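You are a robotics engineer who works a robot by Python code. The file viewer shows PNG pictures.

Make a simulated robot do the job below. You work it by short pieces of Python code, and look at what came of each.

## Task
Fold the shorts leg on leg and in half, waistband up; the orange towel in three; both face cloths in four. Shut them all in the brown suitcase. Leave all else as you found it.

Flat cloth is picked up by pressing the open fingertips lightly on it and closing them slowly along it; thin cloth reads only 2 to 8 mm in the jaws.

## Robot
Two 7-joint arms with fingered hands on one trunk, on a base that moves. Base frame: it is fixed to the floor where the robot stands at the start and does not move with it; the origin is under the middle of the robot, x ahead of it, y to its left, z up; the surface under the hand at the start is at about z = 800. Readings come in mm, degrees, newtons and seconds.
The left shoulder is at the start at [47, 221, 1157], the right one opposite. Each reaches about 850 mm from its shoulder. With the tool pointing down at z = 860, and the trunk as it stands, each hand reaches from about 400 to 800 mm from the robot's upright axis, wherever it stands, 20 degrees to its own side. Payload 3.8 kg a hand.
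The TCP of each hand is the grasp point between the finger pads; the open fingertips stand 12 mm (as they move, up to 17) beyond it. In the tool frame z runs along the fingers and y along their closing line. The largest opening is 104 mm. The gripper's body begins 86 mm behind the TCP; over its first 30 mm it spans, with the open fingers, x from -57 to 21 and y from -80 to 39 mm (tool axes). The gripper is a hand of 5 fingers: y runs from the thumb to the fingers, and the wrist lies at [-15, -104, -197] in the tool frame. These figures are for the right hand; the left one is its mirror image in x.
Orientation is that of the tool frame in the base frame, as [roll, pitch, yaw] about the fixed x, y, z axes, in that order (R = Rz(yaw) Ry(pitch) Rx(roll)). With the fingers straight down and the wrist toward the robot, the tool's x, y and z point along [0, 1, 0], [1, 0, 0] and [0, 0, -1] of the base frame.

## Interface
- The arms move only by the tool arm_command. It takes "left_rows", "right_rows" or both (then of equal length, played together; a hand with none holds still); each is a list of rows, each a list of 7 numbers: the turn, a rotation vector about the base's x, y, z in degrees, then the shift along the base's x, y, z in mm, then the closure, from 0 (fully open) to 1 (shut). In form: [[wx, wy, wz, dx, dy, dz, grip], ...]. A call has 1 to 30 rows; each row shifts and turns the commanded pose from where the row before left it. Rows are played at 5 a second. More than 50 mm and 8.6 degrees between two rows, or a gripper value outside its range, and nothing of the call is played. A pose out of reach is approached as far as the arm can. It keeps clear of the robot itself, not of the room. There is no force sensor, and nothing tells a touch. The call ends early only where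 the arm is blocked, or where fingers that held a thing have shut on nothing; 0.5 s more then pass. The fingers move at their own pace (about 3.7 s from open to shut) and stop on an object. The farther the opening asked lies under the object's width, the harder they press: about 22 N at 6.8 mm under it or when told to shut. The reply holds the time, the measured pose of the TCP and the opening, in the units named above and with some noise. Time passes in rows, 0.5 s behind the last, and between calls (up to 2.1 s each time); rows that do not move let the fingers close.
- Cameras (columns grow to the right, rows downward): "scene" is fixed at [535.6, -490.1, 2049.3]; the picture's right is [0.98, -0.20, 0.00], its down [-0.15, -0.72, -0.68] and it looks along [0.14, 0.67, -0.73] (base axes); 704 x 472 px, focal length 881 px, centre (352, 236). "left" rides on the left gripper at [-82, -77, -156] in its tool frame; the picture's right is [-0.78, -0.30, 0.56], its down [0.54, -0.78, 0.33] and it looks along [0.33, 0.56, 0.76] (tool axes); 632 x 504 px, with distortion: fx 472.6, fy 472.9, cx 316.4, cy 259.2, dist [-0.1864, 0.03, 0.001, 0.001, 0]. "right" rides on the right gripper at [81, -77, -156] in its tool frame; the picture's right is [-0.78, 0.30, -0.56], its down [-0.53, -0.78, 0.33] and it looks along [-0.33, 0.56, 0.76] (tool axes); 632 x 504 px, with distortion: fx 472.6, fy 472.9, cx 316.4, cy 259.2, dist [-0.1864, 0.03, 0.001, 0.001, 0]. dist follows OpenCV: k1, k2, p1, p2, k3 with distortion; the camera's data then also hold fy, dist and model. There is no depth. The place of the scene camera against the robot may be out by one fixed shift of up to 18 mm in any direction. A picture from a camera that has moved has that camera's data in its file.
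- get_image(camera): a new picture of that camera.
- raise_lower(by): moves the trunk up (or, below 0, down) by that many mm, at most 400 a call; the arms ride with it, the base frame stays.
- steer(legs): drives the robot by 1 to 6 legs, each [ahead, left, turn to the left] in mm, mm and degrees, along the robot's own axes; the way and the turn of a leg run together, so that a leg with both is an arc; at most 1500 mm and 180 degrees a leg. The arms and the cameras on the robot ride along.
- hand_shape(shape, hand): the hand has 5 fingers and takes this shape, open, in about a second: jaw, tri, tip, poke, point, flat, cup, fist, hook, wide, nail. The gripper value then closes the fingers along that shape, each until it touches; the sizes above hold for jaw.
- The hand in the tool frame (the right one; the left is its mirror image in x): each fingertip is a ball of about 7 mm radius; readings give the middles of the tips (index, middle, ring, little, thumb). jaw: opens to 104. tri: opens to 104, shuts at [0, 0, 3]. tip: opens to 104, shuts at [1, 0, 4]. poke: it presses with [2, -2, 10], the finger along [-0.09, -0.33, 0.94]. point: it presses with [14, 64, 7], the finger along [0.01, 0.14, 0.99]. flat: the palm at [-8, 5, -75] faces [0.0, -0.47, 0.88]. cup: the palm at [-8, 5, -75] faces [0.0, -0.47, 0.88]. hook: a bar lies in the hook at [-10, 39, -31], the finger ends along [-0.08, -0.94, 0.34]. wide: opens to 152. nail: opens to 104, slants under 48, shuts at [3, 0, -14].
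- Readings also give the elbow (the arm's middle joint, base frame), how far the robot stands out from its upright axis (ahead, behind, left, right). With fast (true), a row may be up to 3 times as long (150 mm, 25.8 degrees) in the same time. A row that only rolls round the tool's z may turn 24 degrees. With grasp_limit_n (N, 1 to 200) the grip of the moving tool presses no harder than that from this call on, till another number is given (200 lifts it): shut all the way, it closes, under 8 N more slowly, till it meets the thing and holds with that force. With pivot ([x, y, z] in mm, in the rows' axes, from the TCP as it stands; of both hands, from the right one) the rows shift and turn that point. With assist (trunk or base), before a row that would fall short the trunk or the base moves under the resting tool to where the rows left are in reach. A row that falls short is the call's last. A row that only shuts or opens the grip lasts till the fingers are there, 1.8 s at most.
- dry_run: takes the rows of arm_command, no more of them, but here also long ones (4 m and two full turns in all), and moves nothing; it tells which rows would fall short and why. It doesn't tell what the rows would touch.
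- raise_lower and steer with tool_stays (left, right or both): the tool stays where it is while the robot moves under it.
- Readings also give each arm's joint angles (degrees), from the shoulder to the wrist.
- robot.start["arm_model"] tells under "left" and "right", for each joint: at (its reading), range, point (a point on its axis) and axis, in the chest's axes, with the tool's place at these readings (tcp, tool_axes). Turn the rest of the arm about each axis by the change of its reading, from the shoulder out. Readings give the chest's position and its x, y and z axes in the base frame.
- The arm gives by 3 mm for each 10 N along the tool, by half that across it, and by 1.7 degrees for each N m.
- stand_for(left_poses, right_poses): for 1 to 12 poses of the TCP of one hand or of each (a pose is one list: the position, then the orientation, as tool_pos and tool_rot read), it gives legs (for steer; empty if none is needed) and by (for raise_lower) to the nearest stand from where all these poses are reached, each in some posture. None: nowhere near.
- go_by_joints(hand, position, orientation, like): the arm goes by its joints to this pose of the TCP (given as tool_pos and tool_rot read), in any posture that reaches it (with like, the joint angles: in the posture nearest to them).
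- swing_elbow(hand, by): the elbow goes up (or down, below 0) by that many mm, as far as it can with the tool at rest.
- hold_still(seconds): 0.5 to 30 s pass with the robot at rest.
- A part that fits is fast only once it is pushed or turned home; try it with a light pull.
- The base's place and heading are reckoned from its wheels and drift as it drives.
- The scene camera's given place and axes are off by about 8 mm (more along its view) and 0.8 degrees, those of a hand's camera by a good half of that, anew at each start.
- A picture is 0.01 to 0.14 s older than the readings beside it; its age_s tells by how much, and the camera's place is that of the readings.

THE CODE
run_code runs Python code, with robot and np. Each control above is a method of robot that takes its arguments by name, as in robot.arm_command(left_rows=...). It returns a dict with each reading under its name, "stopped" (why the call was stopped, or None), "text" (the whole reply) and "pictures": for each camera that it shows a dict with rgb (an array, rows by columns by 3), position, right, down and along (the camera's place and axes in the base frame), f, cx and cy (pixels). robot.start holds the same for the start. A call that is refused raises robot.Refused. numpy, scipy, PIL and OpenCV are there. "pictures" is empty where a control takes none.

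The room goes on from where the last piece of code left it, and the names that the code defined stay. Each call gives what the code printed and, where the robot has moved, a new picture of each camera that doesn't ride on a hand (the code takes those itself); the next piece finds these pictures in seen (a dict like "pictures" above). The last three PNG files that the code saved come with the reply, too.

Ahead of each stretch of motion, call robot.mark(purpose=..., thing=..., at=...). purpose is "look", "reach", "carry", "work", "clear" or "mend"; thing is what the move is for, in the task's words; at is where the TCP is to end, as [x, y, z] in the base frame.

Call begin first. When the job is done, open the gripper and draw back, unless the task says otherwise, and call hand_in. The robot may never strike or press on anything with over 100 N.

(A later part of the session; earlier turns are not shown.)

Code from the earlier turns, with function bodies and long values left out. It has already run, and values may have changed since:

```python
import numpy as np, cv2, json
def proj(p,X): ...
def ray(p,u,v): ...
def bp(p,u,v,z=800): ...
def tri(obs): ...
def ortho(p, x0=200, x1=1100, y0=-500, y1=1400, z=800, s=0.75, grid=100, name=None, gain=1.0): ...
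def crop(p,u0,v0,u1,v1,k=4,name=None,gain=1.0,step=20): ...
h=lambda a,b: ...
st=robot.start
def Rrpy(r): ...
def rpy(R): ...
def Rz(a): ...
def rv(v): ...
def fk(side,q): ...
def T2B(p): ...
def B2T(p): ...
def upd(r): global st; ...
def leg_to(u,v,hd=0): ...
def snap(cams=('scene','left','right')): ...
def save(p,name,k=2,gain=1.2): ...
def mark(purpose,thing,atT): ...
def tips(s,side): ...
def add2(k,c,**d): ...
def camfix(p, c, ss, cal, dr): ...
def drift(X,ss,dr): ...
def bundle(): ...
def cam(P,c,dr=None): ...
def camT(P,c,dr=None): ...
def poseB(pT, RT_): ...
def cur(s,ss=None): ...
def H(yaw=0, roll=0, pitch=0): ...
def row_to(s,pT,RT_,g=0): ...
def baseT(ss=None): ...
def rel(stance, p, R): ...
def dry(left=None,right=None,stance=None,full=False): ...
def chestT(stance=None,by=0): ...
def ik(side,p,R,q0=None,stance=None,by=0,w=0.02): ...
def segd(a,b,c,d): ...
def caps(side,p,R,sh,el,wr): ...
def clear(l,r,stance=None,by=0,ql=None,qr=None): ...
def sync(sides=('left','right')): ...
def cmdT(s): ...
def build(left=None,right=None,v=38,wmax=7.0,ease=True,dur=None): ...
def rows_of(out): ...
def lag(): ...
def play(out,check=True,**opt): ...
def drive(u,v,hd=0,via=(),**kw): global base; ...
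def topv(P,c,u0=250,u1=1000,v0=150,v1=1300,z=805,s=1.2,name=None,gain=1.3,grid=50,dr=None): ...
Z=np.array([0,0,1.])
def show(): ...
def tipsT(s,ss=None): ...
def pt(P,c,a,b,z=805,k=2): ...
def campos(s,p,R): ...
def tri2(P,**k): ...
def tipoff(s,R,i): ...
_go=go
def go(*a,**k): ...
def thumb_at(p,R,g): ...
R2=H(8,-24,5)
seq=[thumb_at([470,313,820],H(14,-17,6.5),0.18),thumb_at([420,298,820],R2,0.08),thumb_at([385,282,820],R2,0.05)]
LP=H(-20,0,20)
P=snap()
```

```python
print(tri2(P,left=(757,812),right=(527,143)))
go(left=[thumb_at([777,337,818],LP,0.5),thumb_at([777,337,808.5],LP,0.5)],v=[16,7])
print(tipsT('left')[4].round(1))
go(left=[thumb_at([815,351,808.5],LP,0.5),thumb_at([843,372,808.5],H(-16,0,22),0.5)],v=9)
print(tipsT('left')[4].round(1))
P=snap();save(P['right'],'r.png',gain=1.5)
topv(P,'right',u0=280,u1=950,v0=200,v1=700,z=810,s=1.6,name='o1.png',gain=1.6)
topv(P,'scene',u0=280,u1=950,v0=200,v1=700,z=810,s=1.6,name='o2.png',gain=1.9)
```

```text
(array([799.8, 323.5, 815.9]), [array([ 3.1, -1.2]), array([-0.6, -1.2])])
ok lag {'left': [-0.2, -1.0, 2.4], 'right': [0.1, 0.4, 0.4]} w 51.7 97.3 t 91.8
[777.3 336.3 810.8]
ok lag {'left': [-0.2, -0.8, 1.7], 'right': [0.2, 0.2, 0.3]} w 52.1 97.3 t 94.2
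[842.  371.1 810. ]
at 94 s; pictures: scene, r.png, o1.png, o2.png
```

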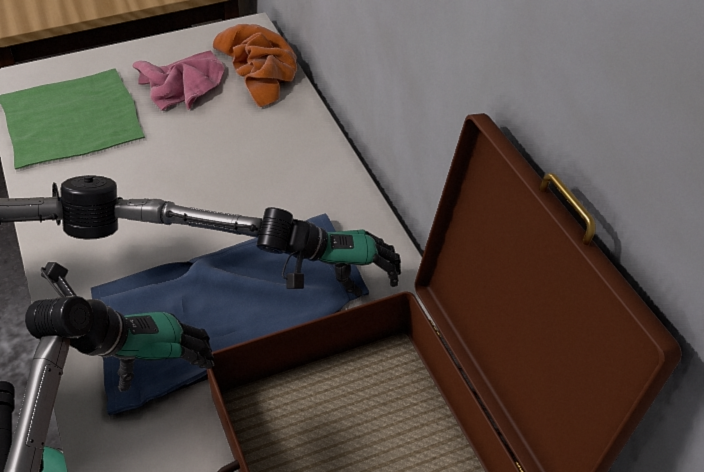

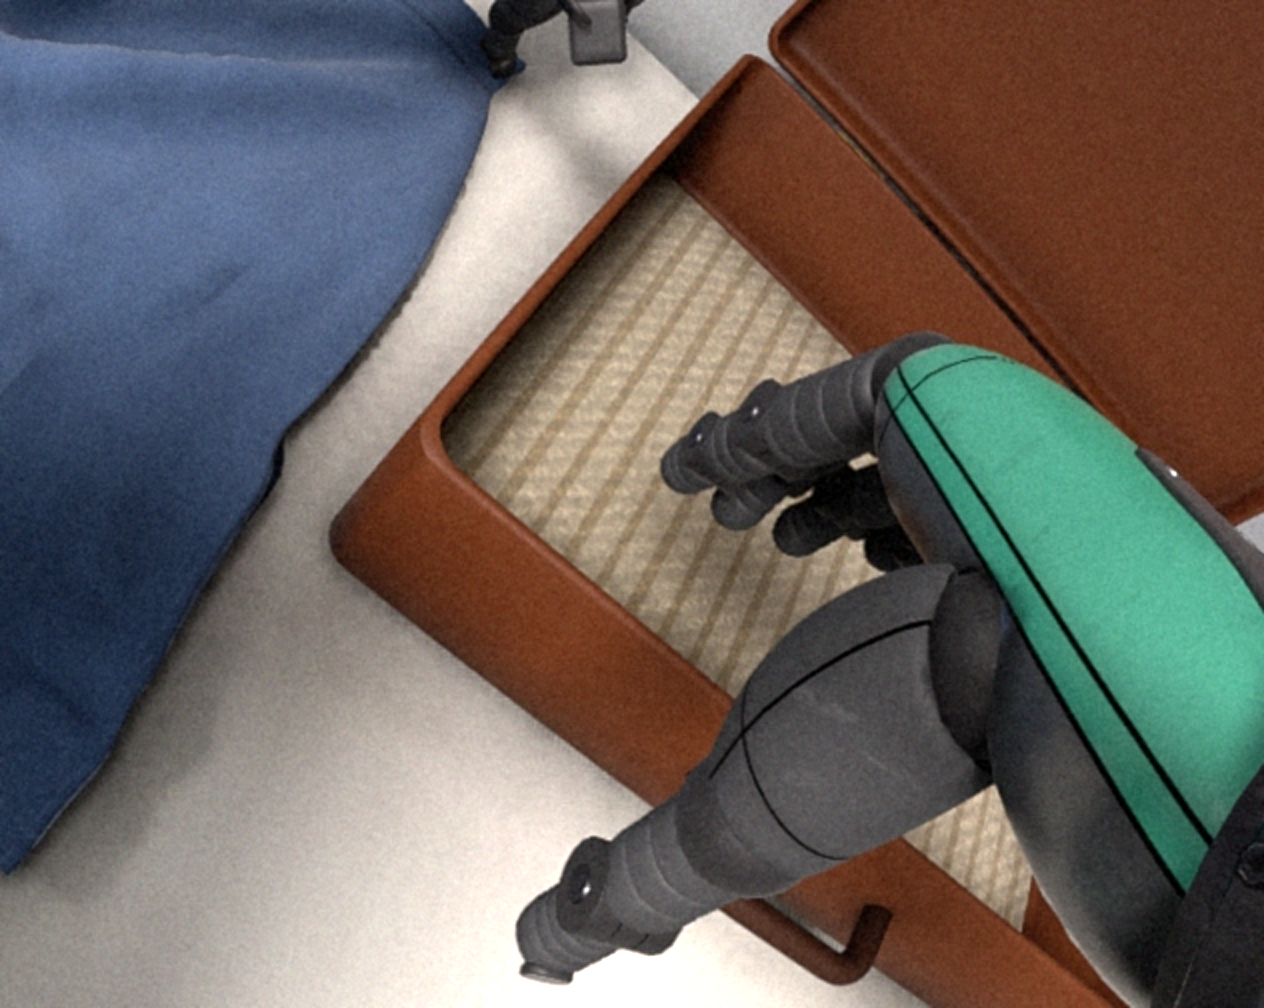

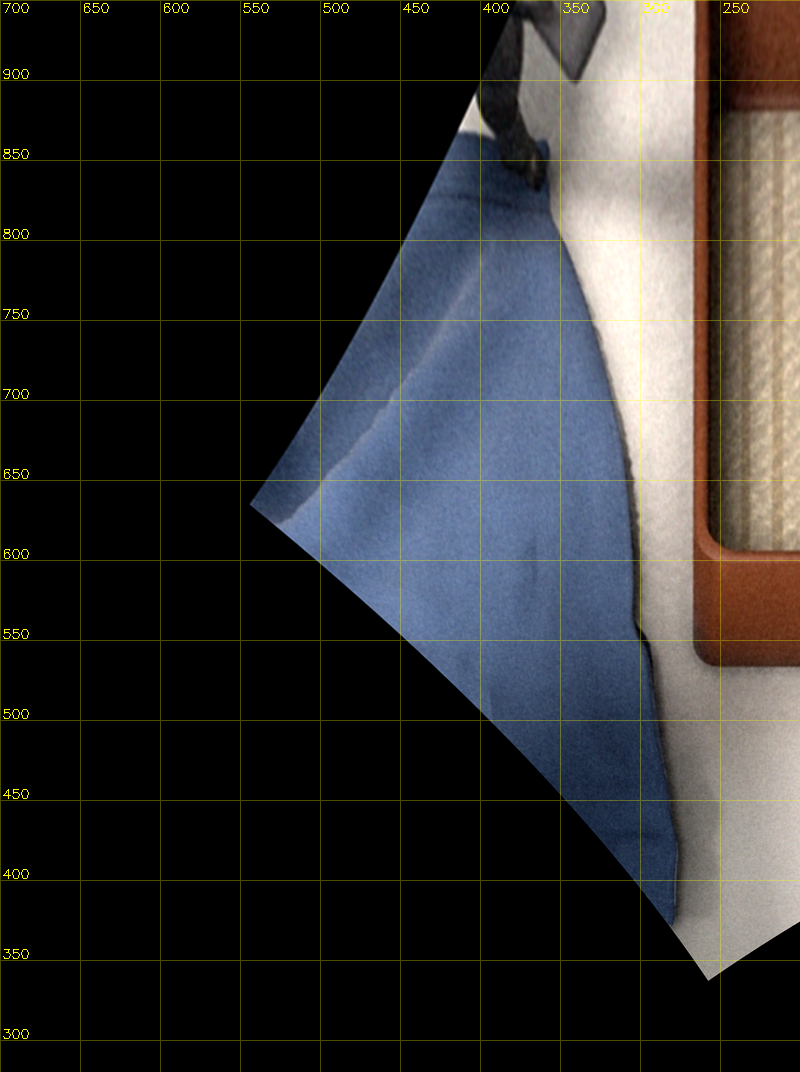

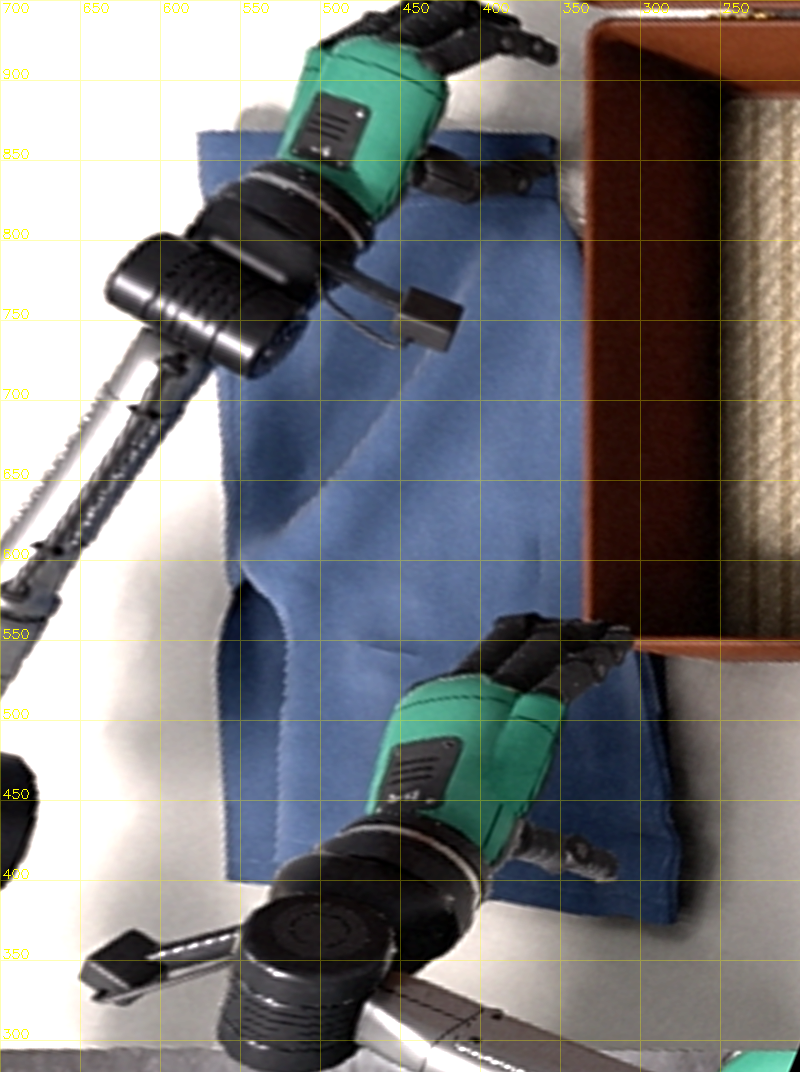

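```python
LP=H(-16,0,22)
go(left=[thumb_at([844,380,809.5],LP,0.5),thumb_at([844,388,812],LP,0.5),thumb_at([844,399,812.5],LP,0.5)],v=5)
mark('reach','shorts',[635,530,816])
go(left=[thumb_at([842,400,850],LP,0.5),([740,520,930],H(-15,0,8),0.2),([600,640,990],H(-15,0,1.5),0.0)],right=[(None,),(None,),(None,)],v=34)
P=snap();save(P['left'],'l.png',gain=1.5)
crop(P['scene'],60,190,390,440,k=4,gain=1.9,name='c1.png')
topv(P,'scene',u0=280,u1=950,v0=200,v1=700,z=810,s=1.6,name='o2.png',gain=1.9)
```

```text
ok lag {'left': [0.4, -0.7, -0.1], 'right': [0.6, 0.1, 0.1]} w 52.4 97.3 t 96.1
ok lag {'left': [0.1, -0.8, -0.2], 'right': [0.6, 0.2, -0.1]} w 101.5 97.3 t 99.4
at 99 s; pictures: scene, l.png, c1.png, o2.png
```

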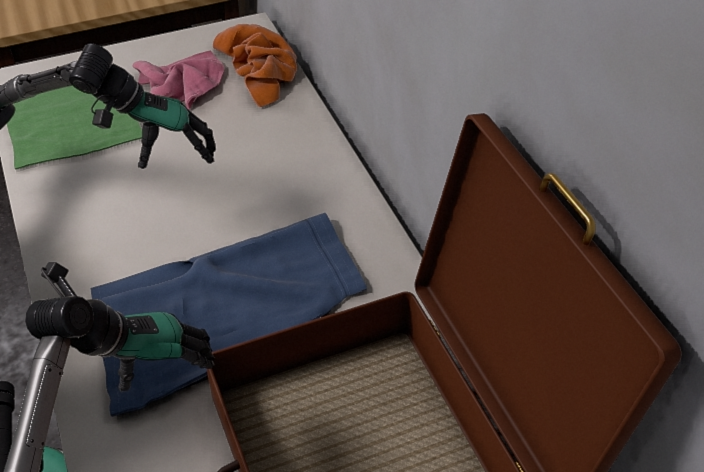

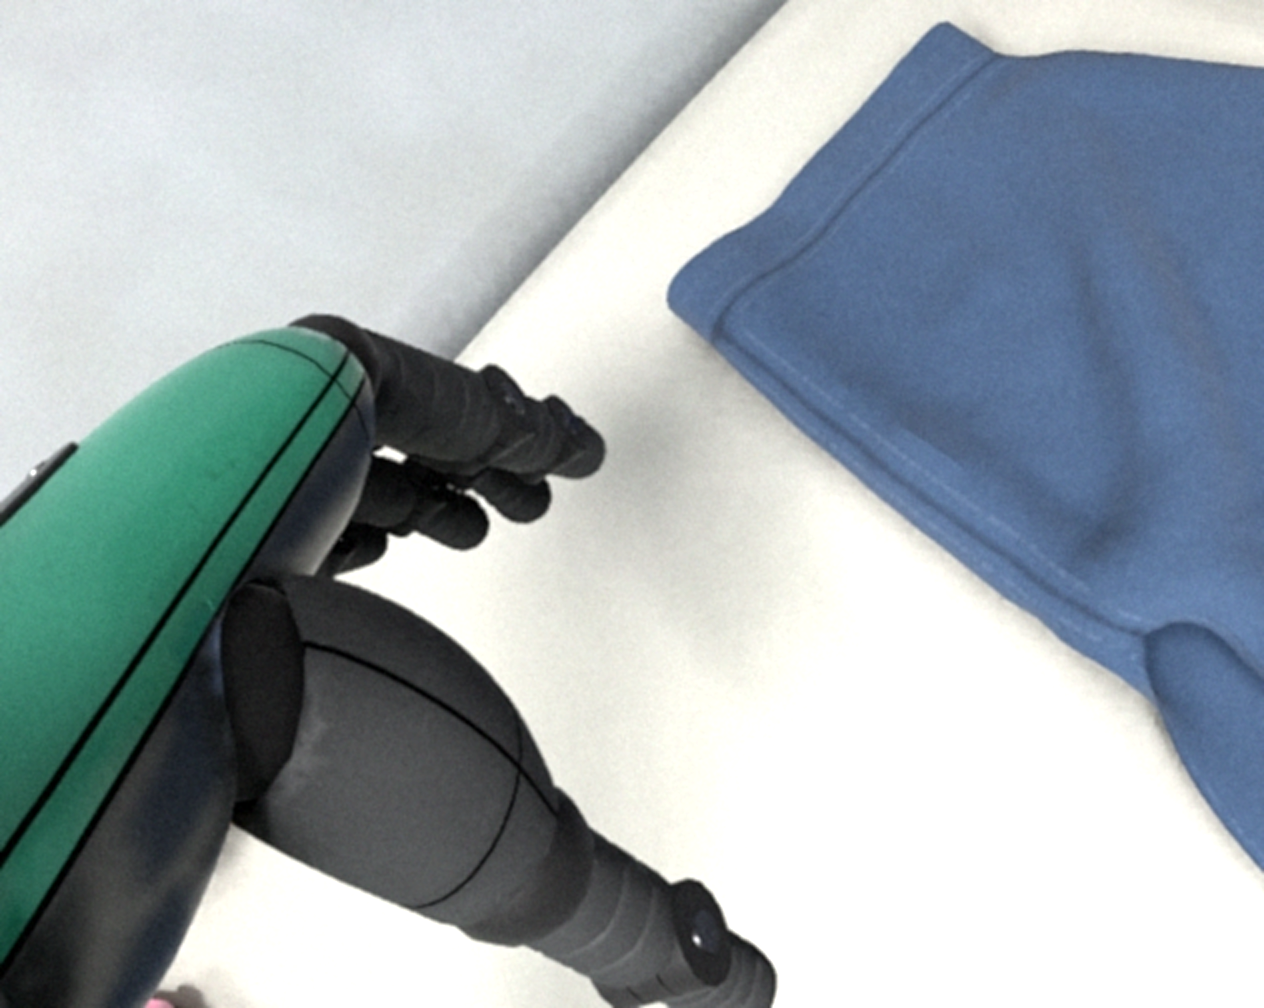

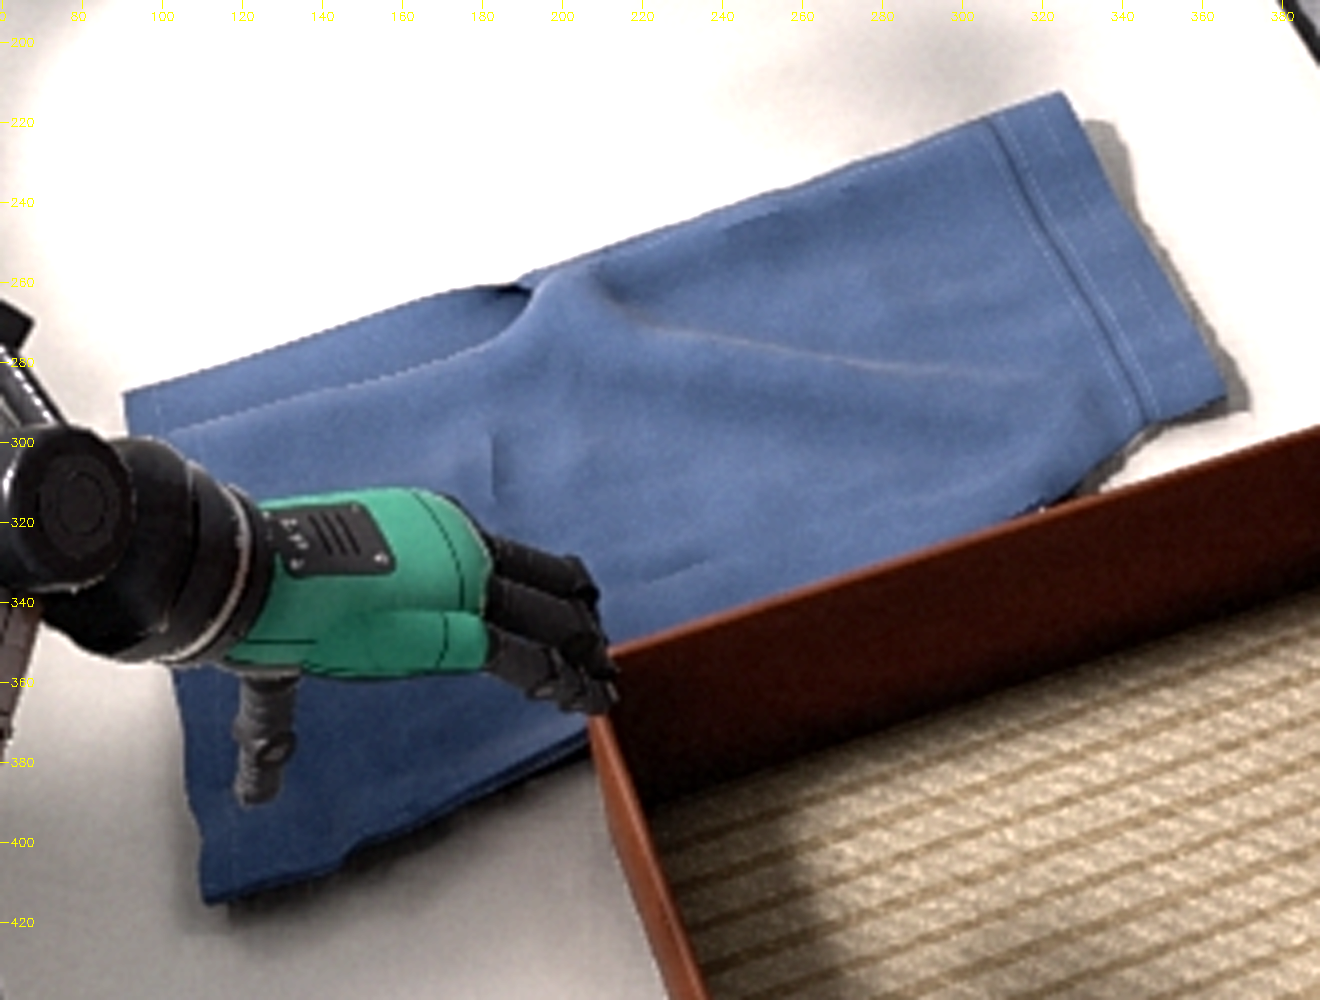

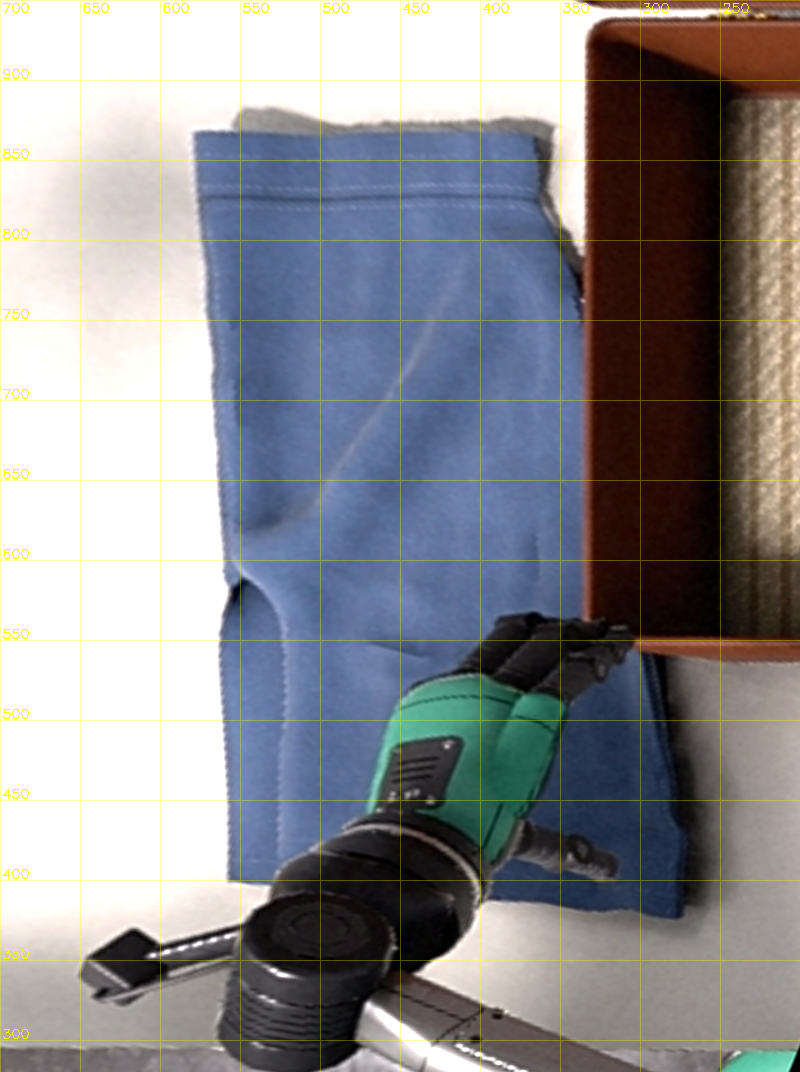

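```python
mark('reach','shorts',[632,508,816])
HL=H(-15,-7,1.5);HR=H(10,0,0.8)
GL=np.array([634,507,0.]);GRt=np.array([632,342,0.])
print(dry(left=[(GL+816*Z,HL)],right=[(GRt+819*Z,HR)]))
go(left=[([630,545,915],HL,0.02),(GL+840*Z,HL,0.02),(GL+816*Z,HL,0.02)],right=[([570,315,975],HR,0.02),(GRt+850*Z,HR,0.02),(GRt+819.5*Z,HR,0.02)],v=[36,30,10])
print(tipsT('left').round(1),tipsT('right').round(1))
P=snap();save(P['left'],'l.png',gain=1.5);save(P['right'],'r.png',gain=1.5)
```

```text
every row is in reach
ok lag {'left': [0.6, -0.8, 0.5], 'right': [0.2, 0.8, 0.5]} w 94.2 98.0 t 102.8
[[689.  486.  815.5]
 [693.2 501.7 812.5]
 [697.9 518.1 813.7]
 [697.  535.2 830.1]
 [577.5 520.7 812.9]] [[686.3 357.9 817. ]
 [691.3 342.6 816.3]
 [693.6 325.7 821. ]
 [694.6 310.8 840.1]
 [574.9 333.3 817.4]]
at 103 s; pictures: scene, l.png, r.png
```

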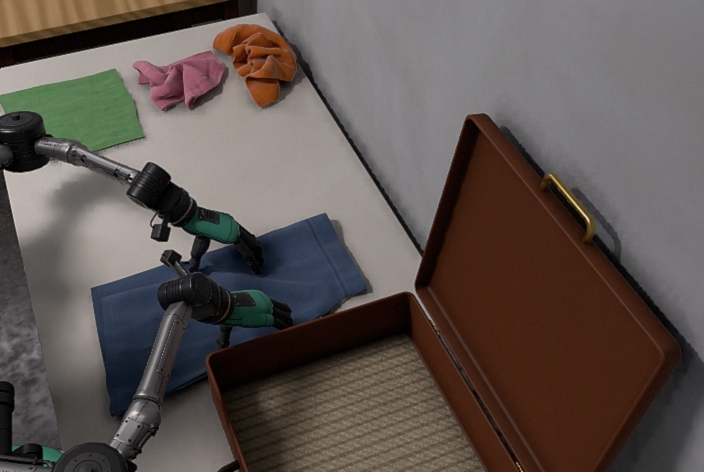

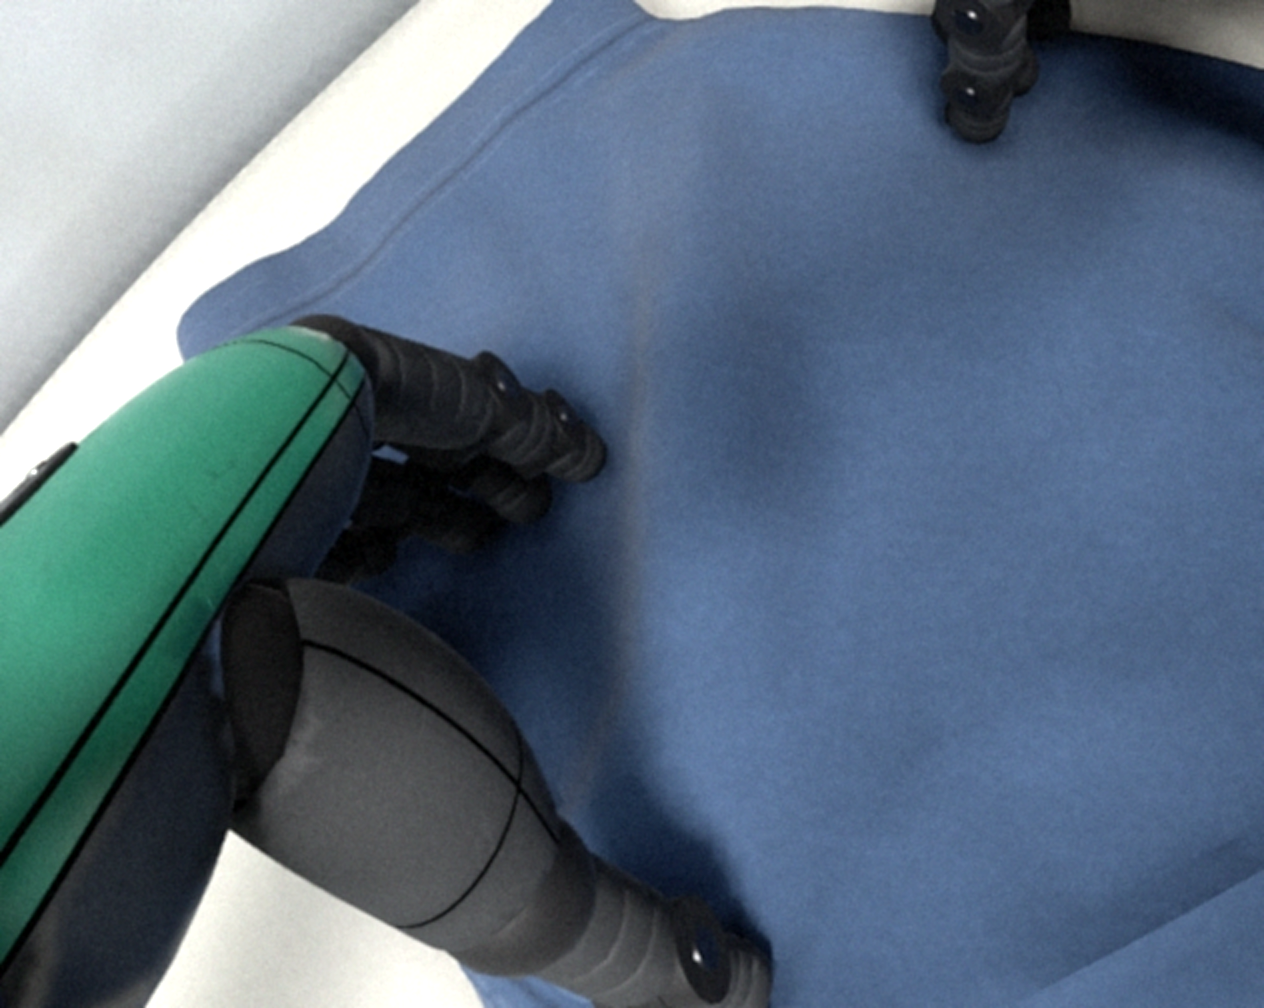

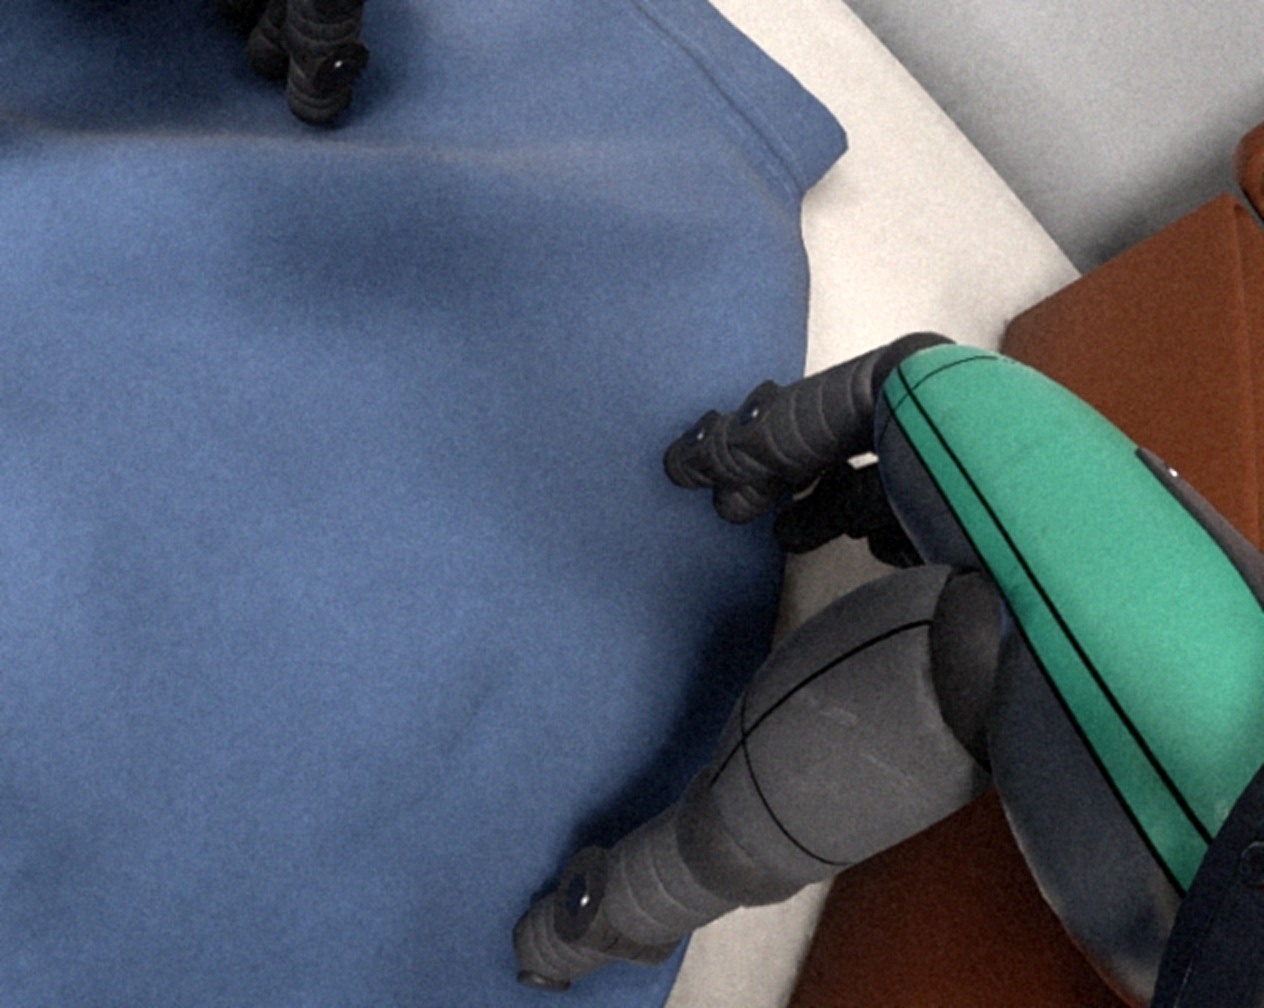

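```python
go(left=[(GL+813.5*Z,H(-15,-7,1.4),0.02),(GL+814*Z,H(-15,-7,2.2),0.5),(GL+814.5*Z,H(-15,-7,3.5),1.0),(GL+815*Z,None,1.0)],
   right=[(GRt+817*Z,H(10,0,1.4),0.02),(GRt+817.5*Z,H(10,0,2),0.5),(GRt+818*Z,H(10,0,3),1.0),(GRt+818.5*Z,None,1.0)],dur=[2,10,11,3],ease=False)
print(st['left_fingertips'],st['right_fingertips'])
P=snap();save(P['left'],'l.png',gain=1.5);save(P['right'],'r.png',gain=1.5)
crop(P['scene'],60,150,390,440,k=4,gain=1.9,name='c1.png')
```

```text
ok lag {'left': [1.0, -0.1, 2.6], 'right': [0.3, 1.1, 3.1]} w 9.5 5.3 t 110.6
[[-6.4, 13.9, 4.4], [11.3, 11.9, 3.6], [28.0, 8.8, 0.9], [43.0, 8.9, -11.5], [-1.6, -4.8, 1.0]] [[5.3, 10.4, 3.9], [-10.9, 9.4, 3.5], [-28.5, 4.9, 1.6], [-43.9, 4.6, -12.1], [1.7, -7.4, 1.1]]
at 111 s; pictures: scene, l.png, r.png, c1.png
```

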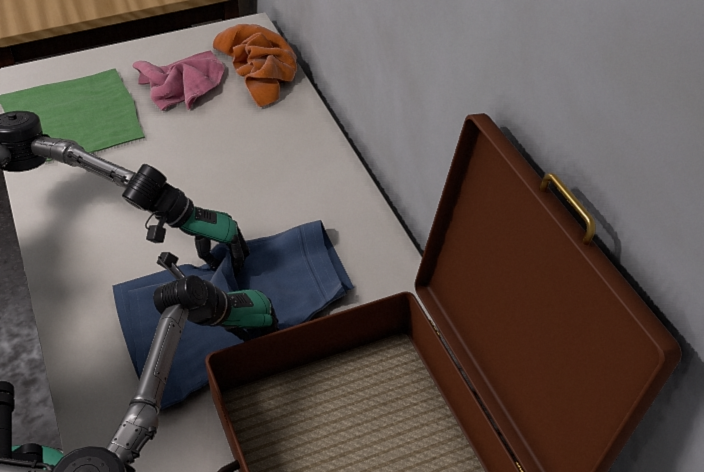

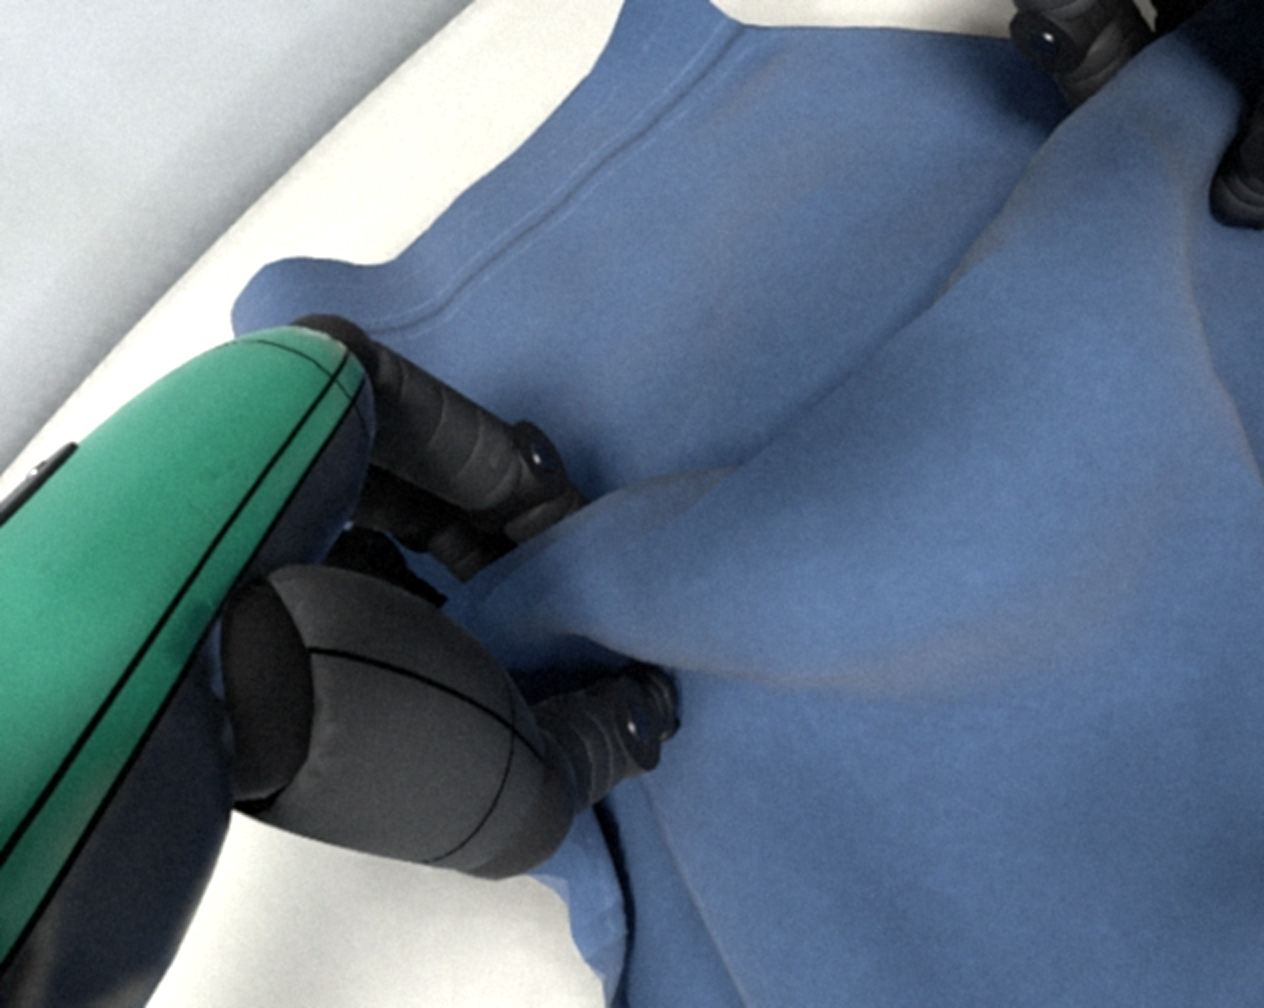

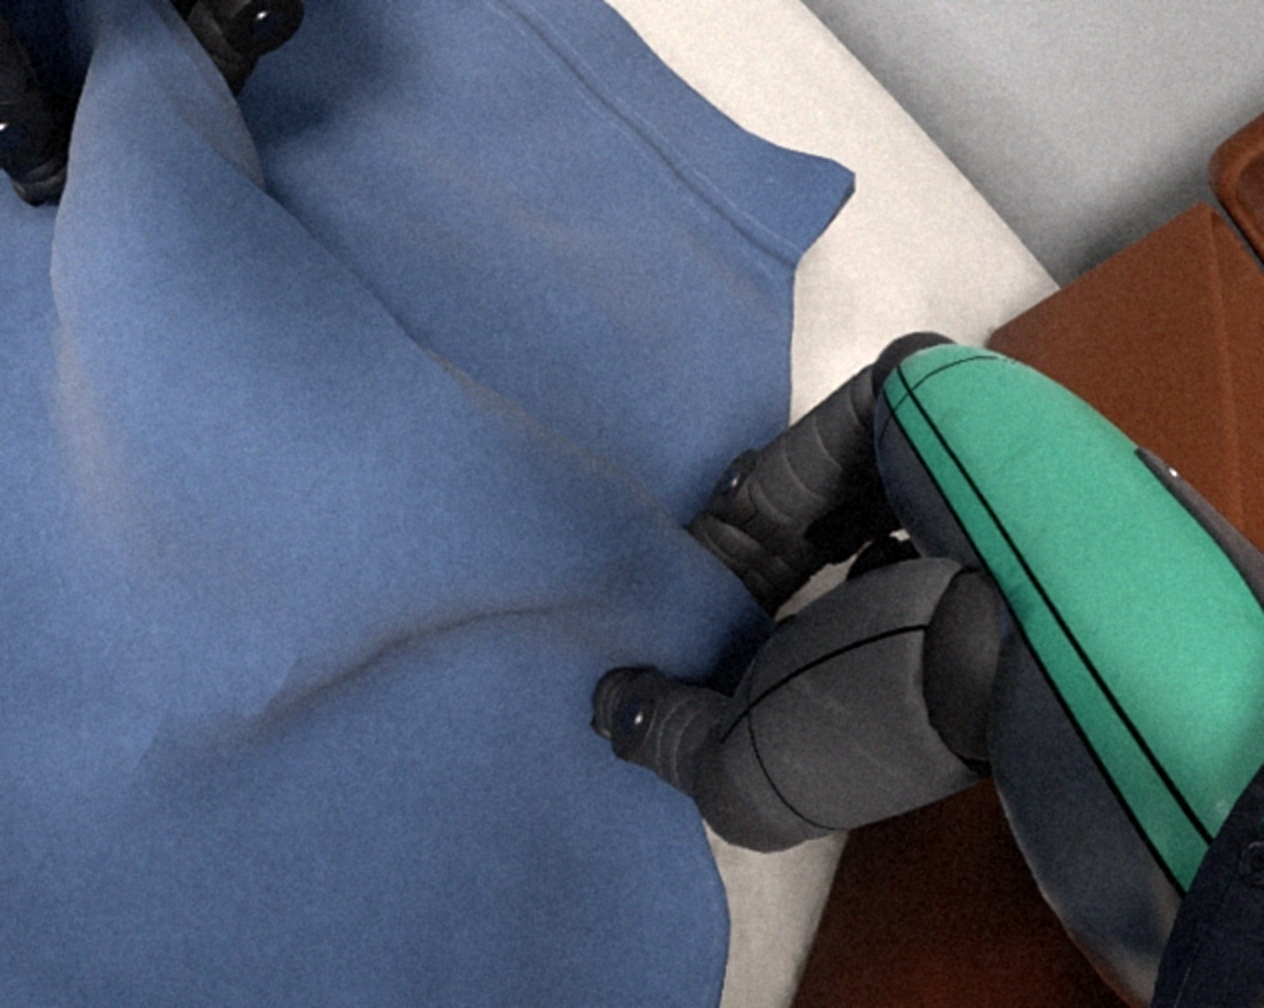

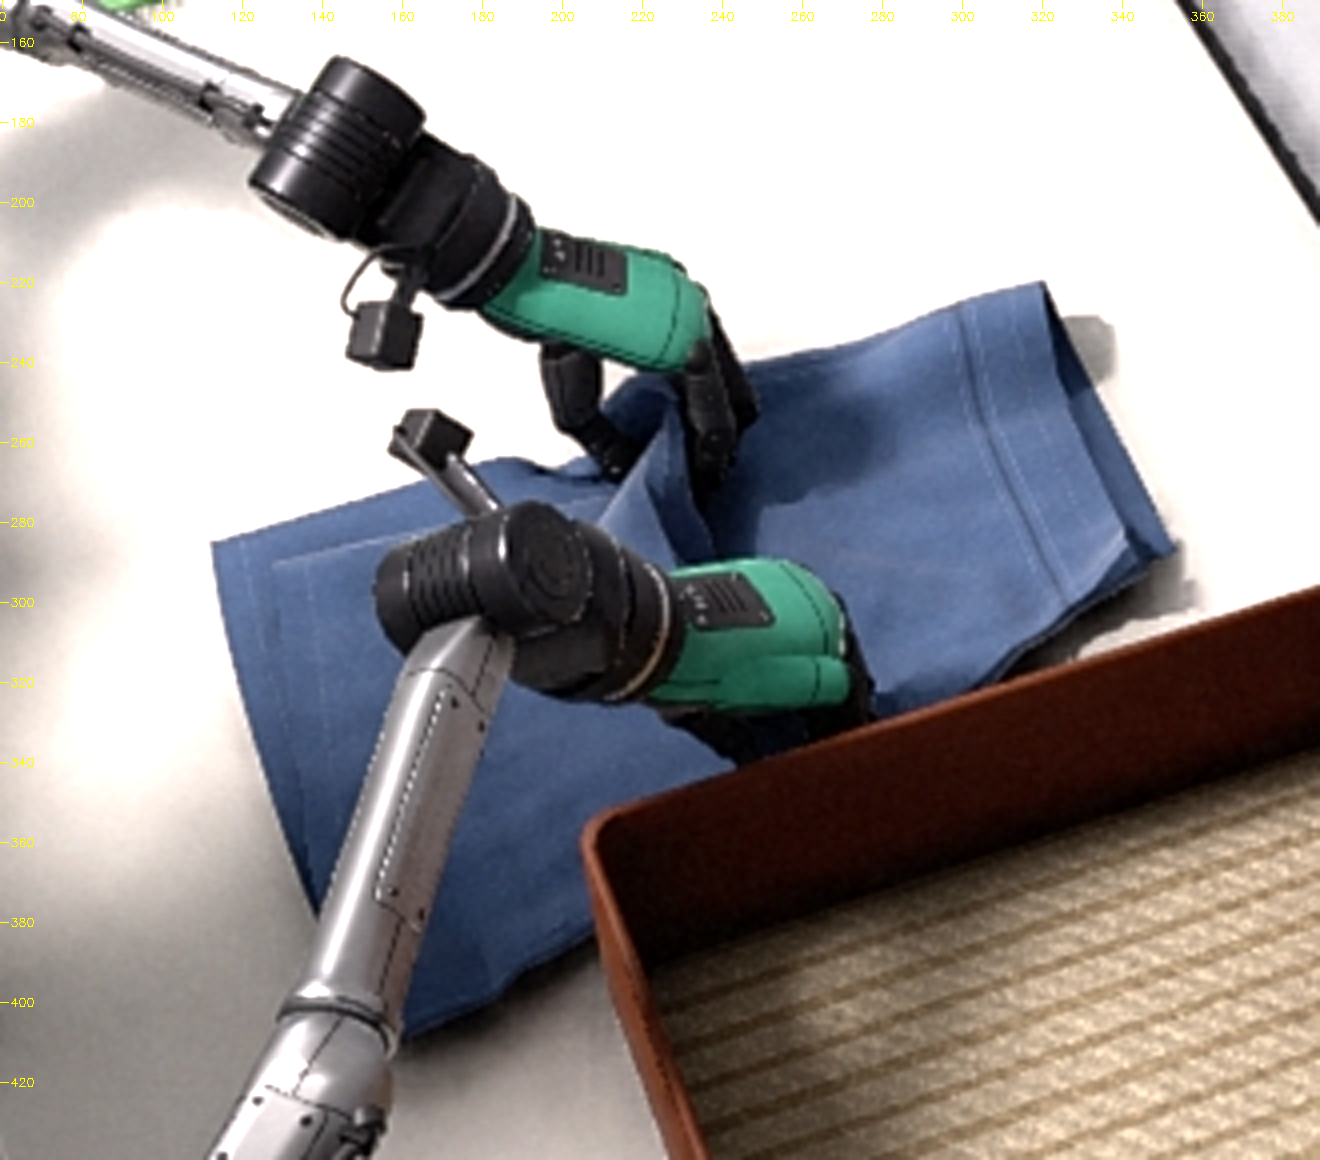

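```python
mark('work','shorts',[634,507,1090])
go(left=[([634,515,905],)],right=[([632,350,908],)],v=18)
P=snap();save(P['left'],'l.png',gain=1.5);save(P['right'],'r.png',gain=1.5)
crop(P['scene'],60,120,390,440,k=3,gain=1.9,name='c1.png')
```

```text
ok lag {'left': [0.6, -0.2, -0.3], 'right': [-0.1, 0.3, -0.2]} w 7.2 0.0 t 113.4
at 113 s; pictures: scene, l.png, r.png, c1.png
```

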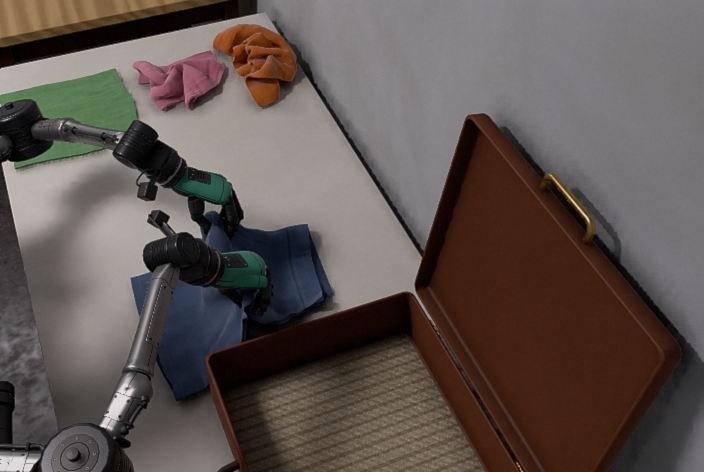

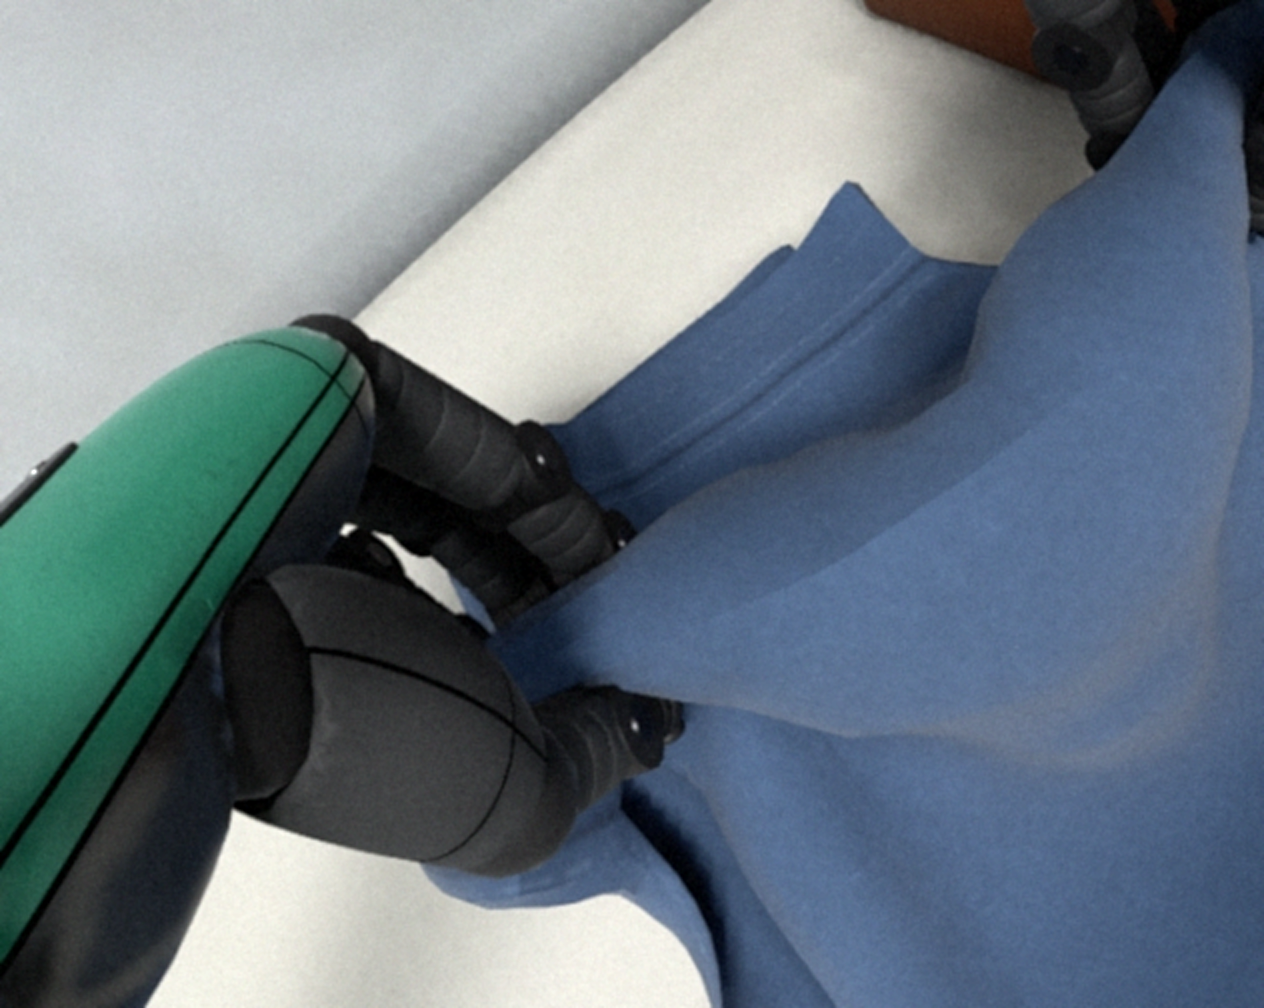

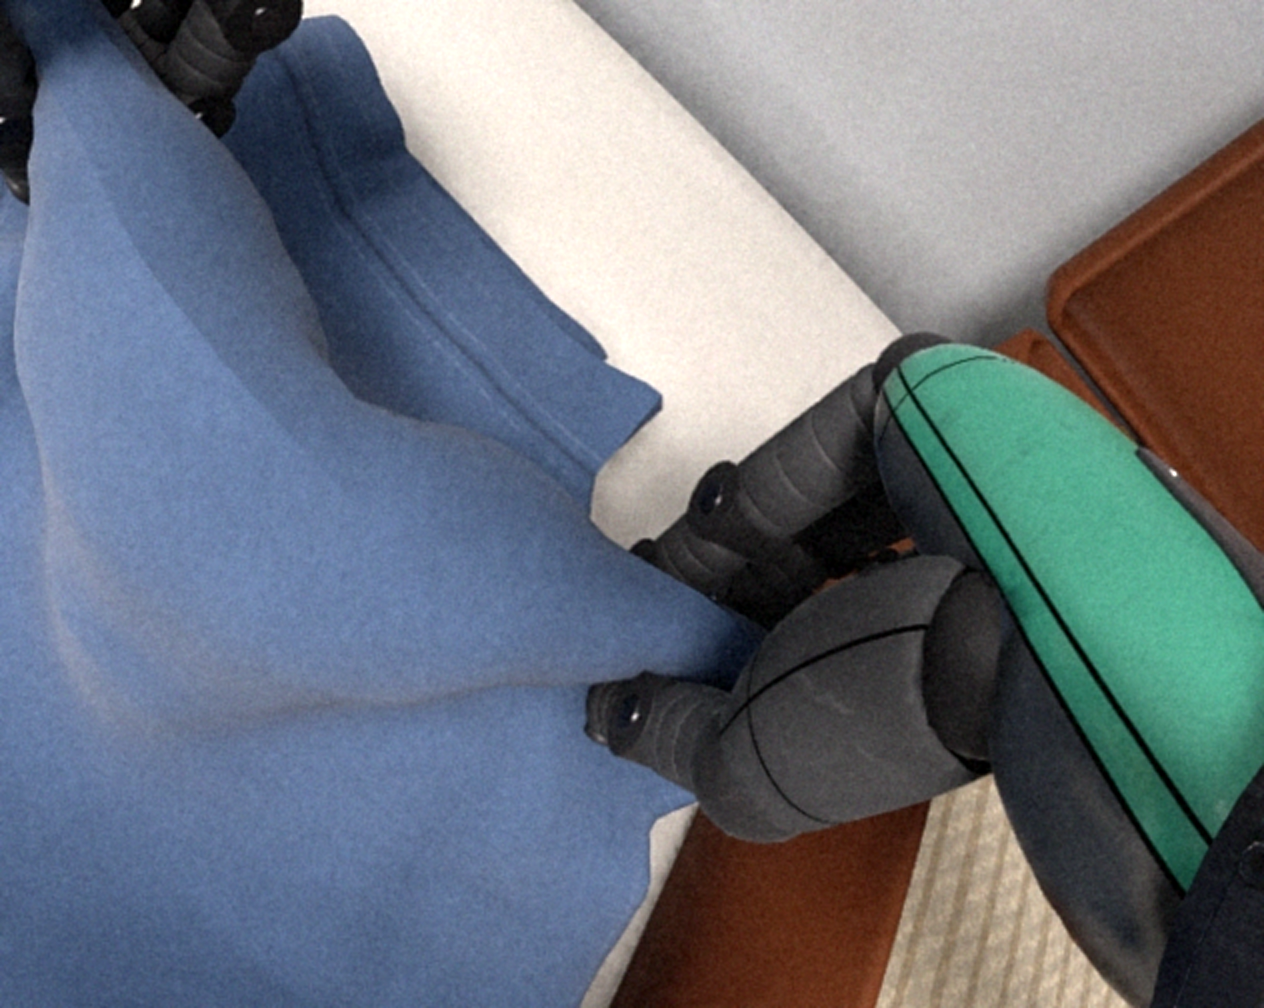

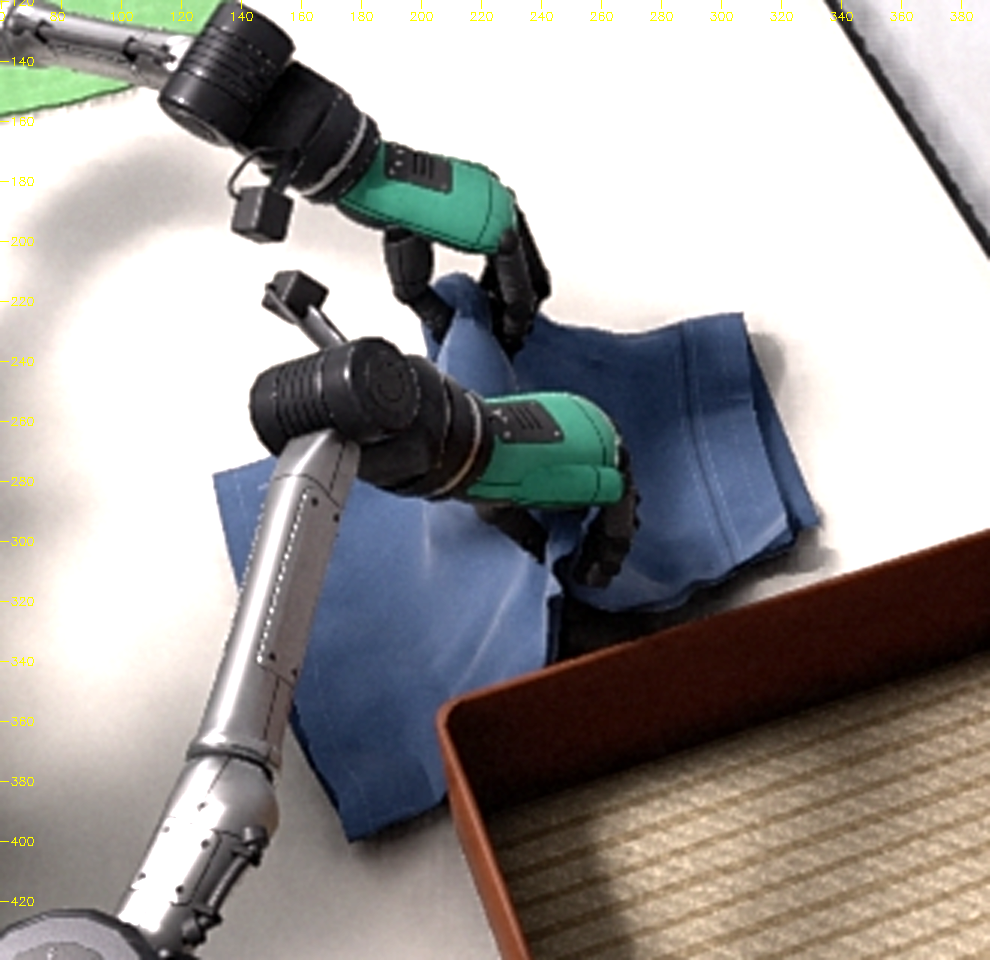

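```python
print(st['right_fingertips'],st['left_fingertips'])
print(dry(left=[([634,520,1000],H(-15,-7,3.5)),([634,520,1120],H(-15,-7,3.5))],right=[([632,352,1003],H(10,0,3)),([632,352,1123],H(10,0,3))]))
go(left=[([634,522,1000],)],right=[([632,354,1003],)],v=20)
print(st['right_fingertips'],st['left_fingertips'])
P=snap();save(P['left'],'l.png',gain=1.5);save(P['right'],'r.png',gain=1.5)
crop(P['scene'],60,80,390,420,k=3,gain=1.9,name='c1.png')
```

```text
[[9.0, 8.2, 5.2], [-12.6, 6.3, 5.7], [-27.2, -0.2, -0.2], [-43.1, 2.1, -11.8], [2.6, -9.6, 1.9]] [[-8.1, 12.9, 3.4], [11.3, 11.2, 4.0], [27.7, 6.2, -0.3], [43.5, 8.0, -11.7], [-2.9, -5.3, 2.1]]
every row is in reach
ok lag {'left': [0.6, -0.2, -0.4], 'right': [-0.2, 0.4, -0.4]} w 7.2 0.0 t 115.2
[[9.0, 8.2, 5.2], [-12.6, 6.3, 5.7], [-27.2, -0.2, -0.2], [-43.1, 2.1, -11.8], [2.6, -9.6, 1.9]] [[-8.1, 12.9, 3.4], [11.3, 11.2, 4.0], [27.7, 6.2, -0.3], [43.5, 8.0, -11.7], [-2.9, -5.3, 2.1]]
at 115 s; pictures: scene, l.png, r.png, c1.png
```

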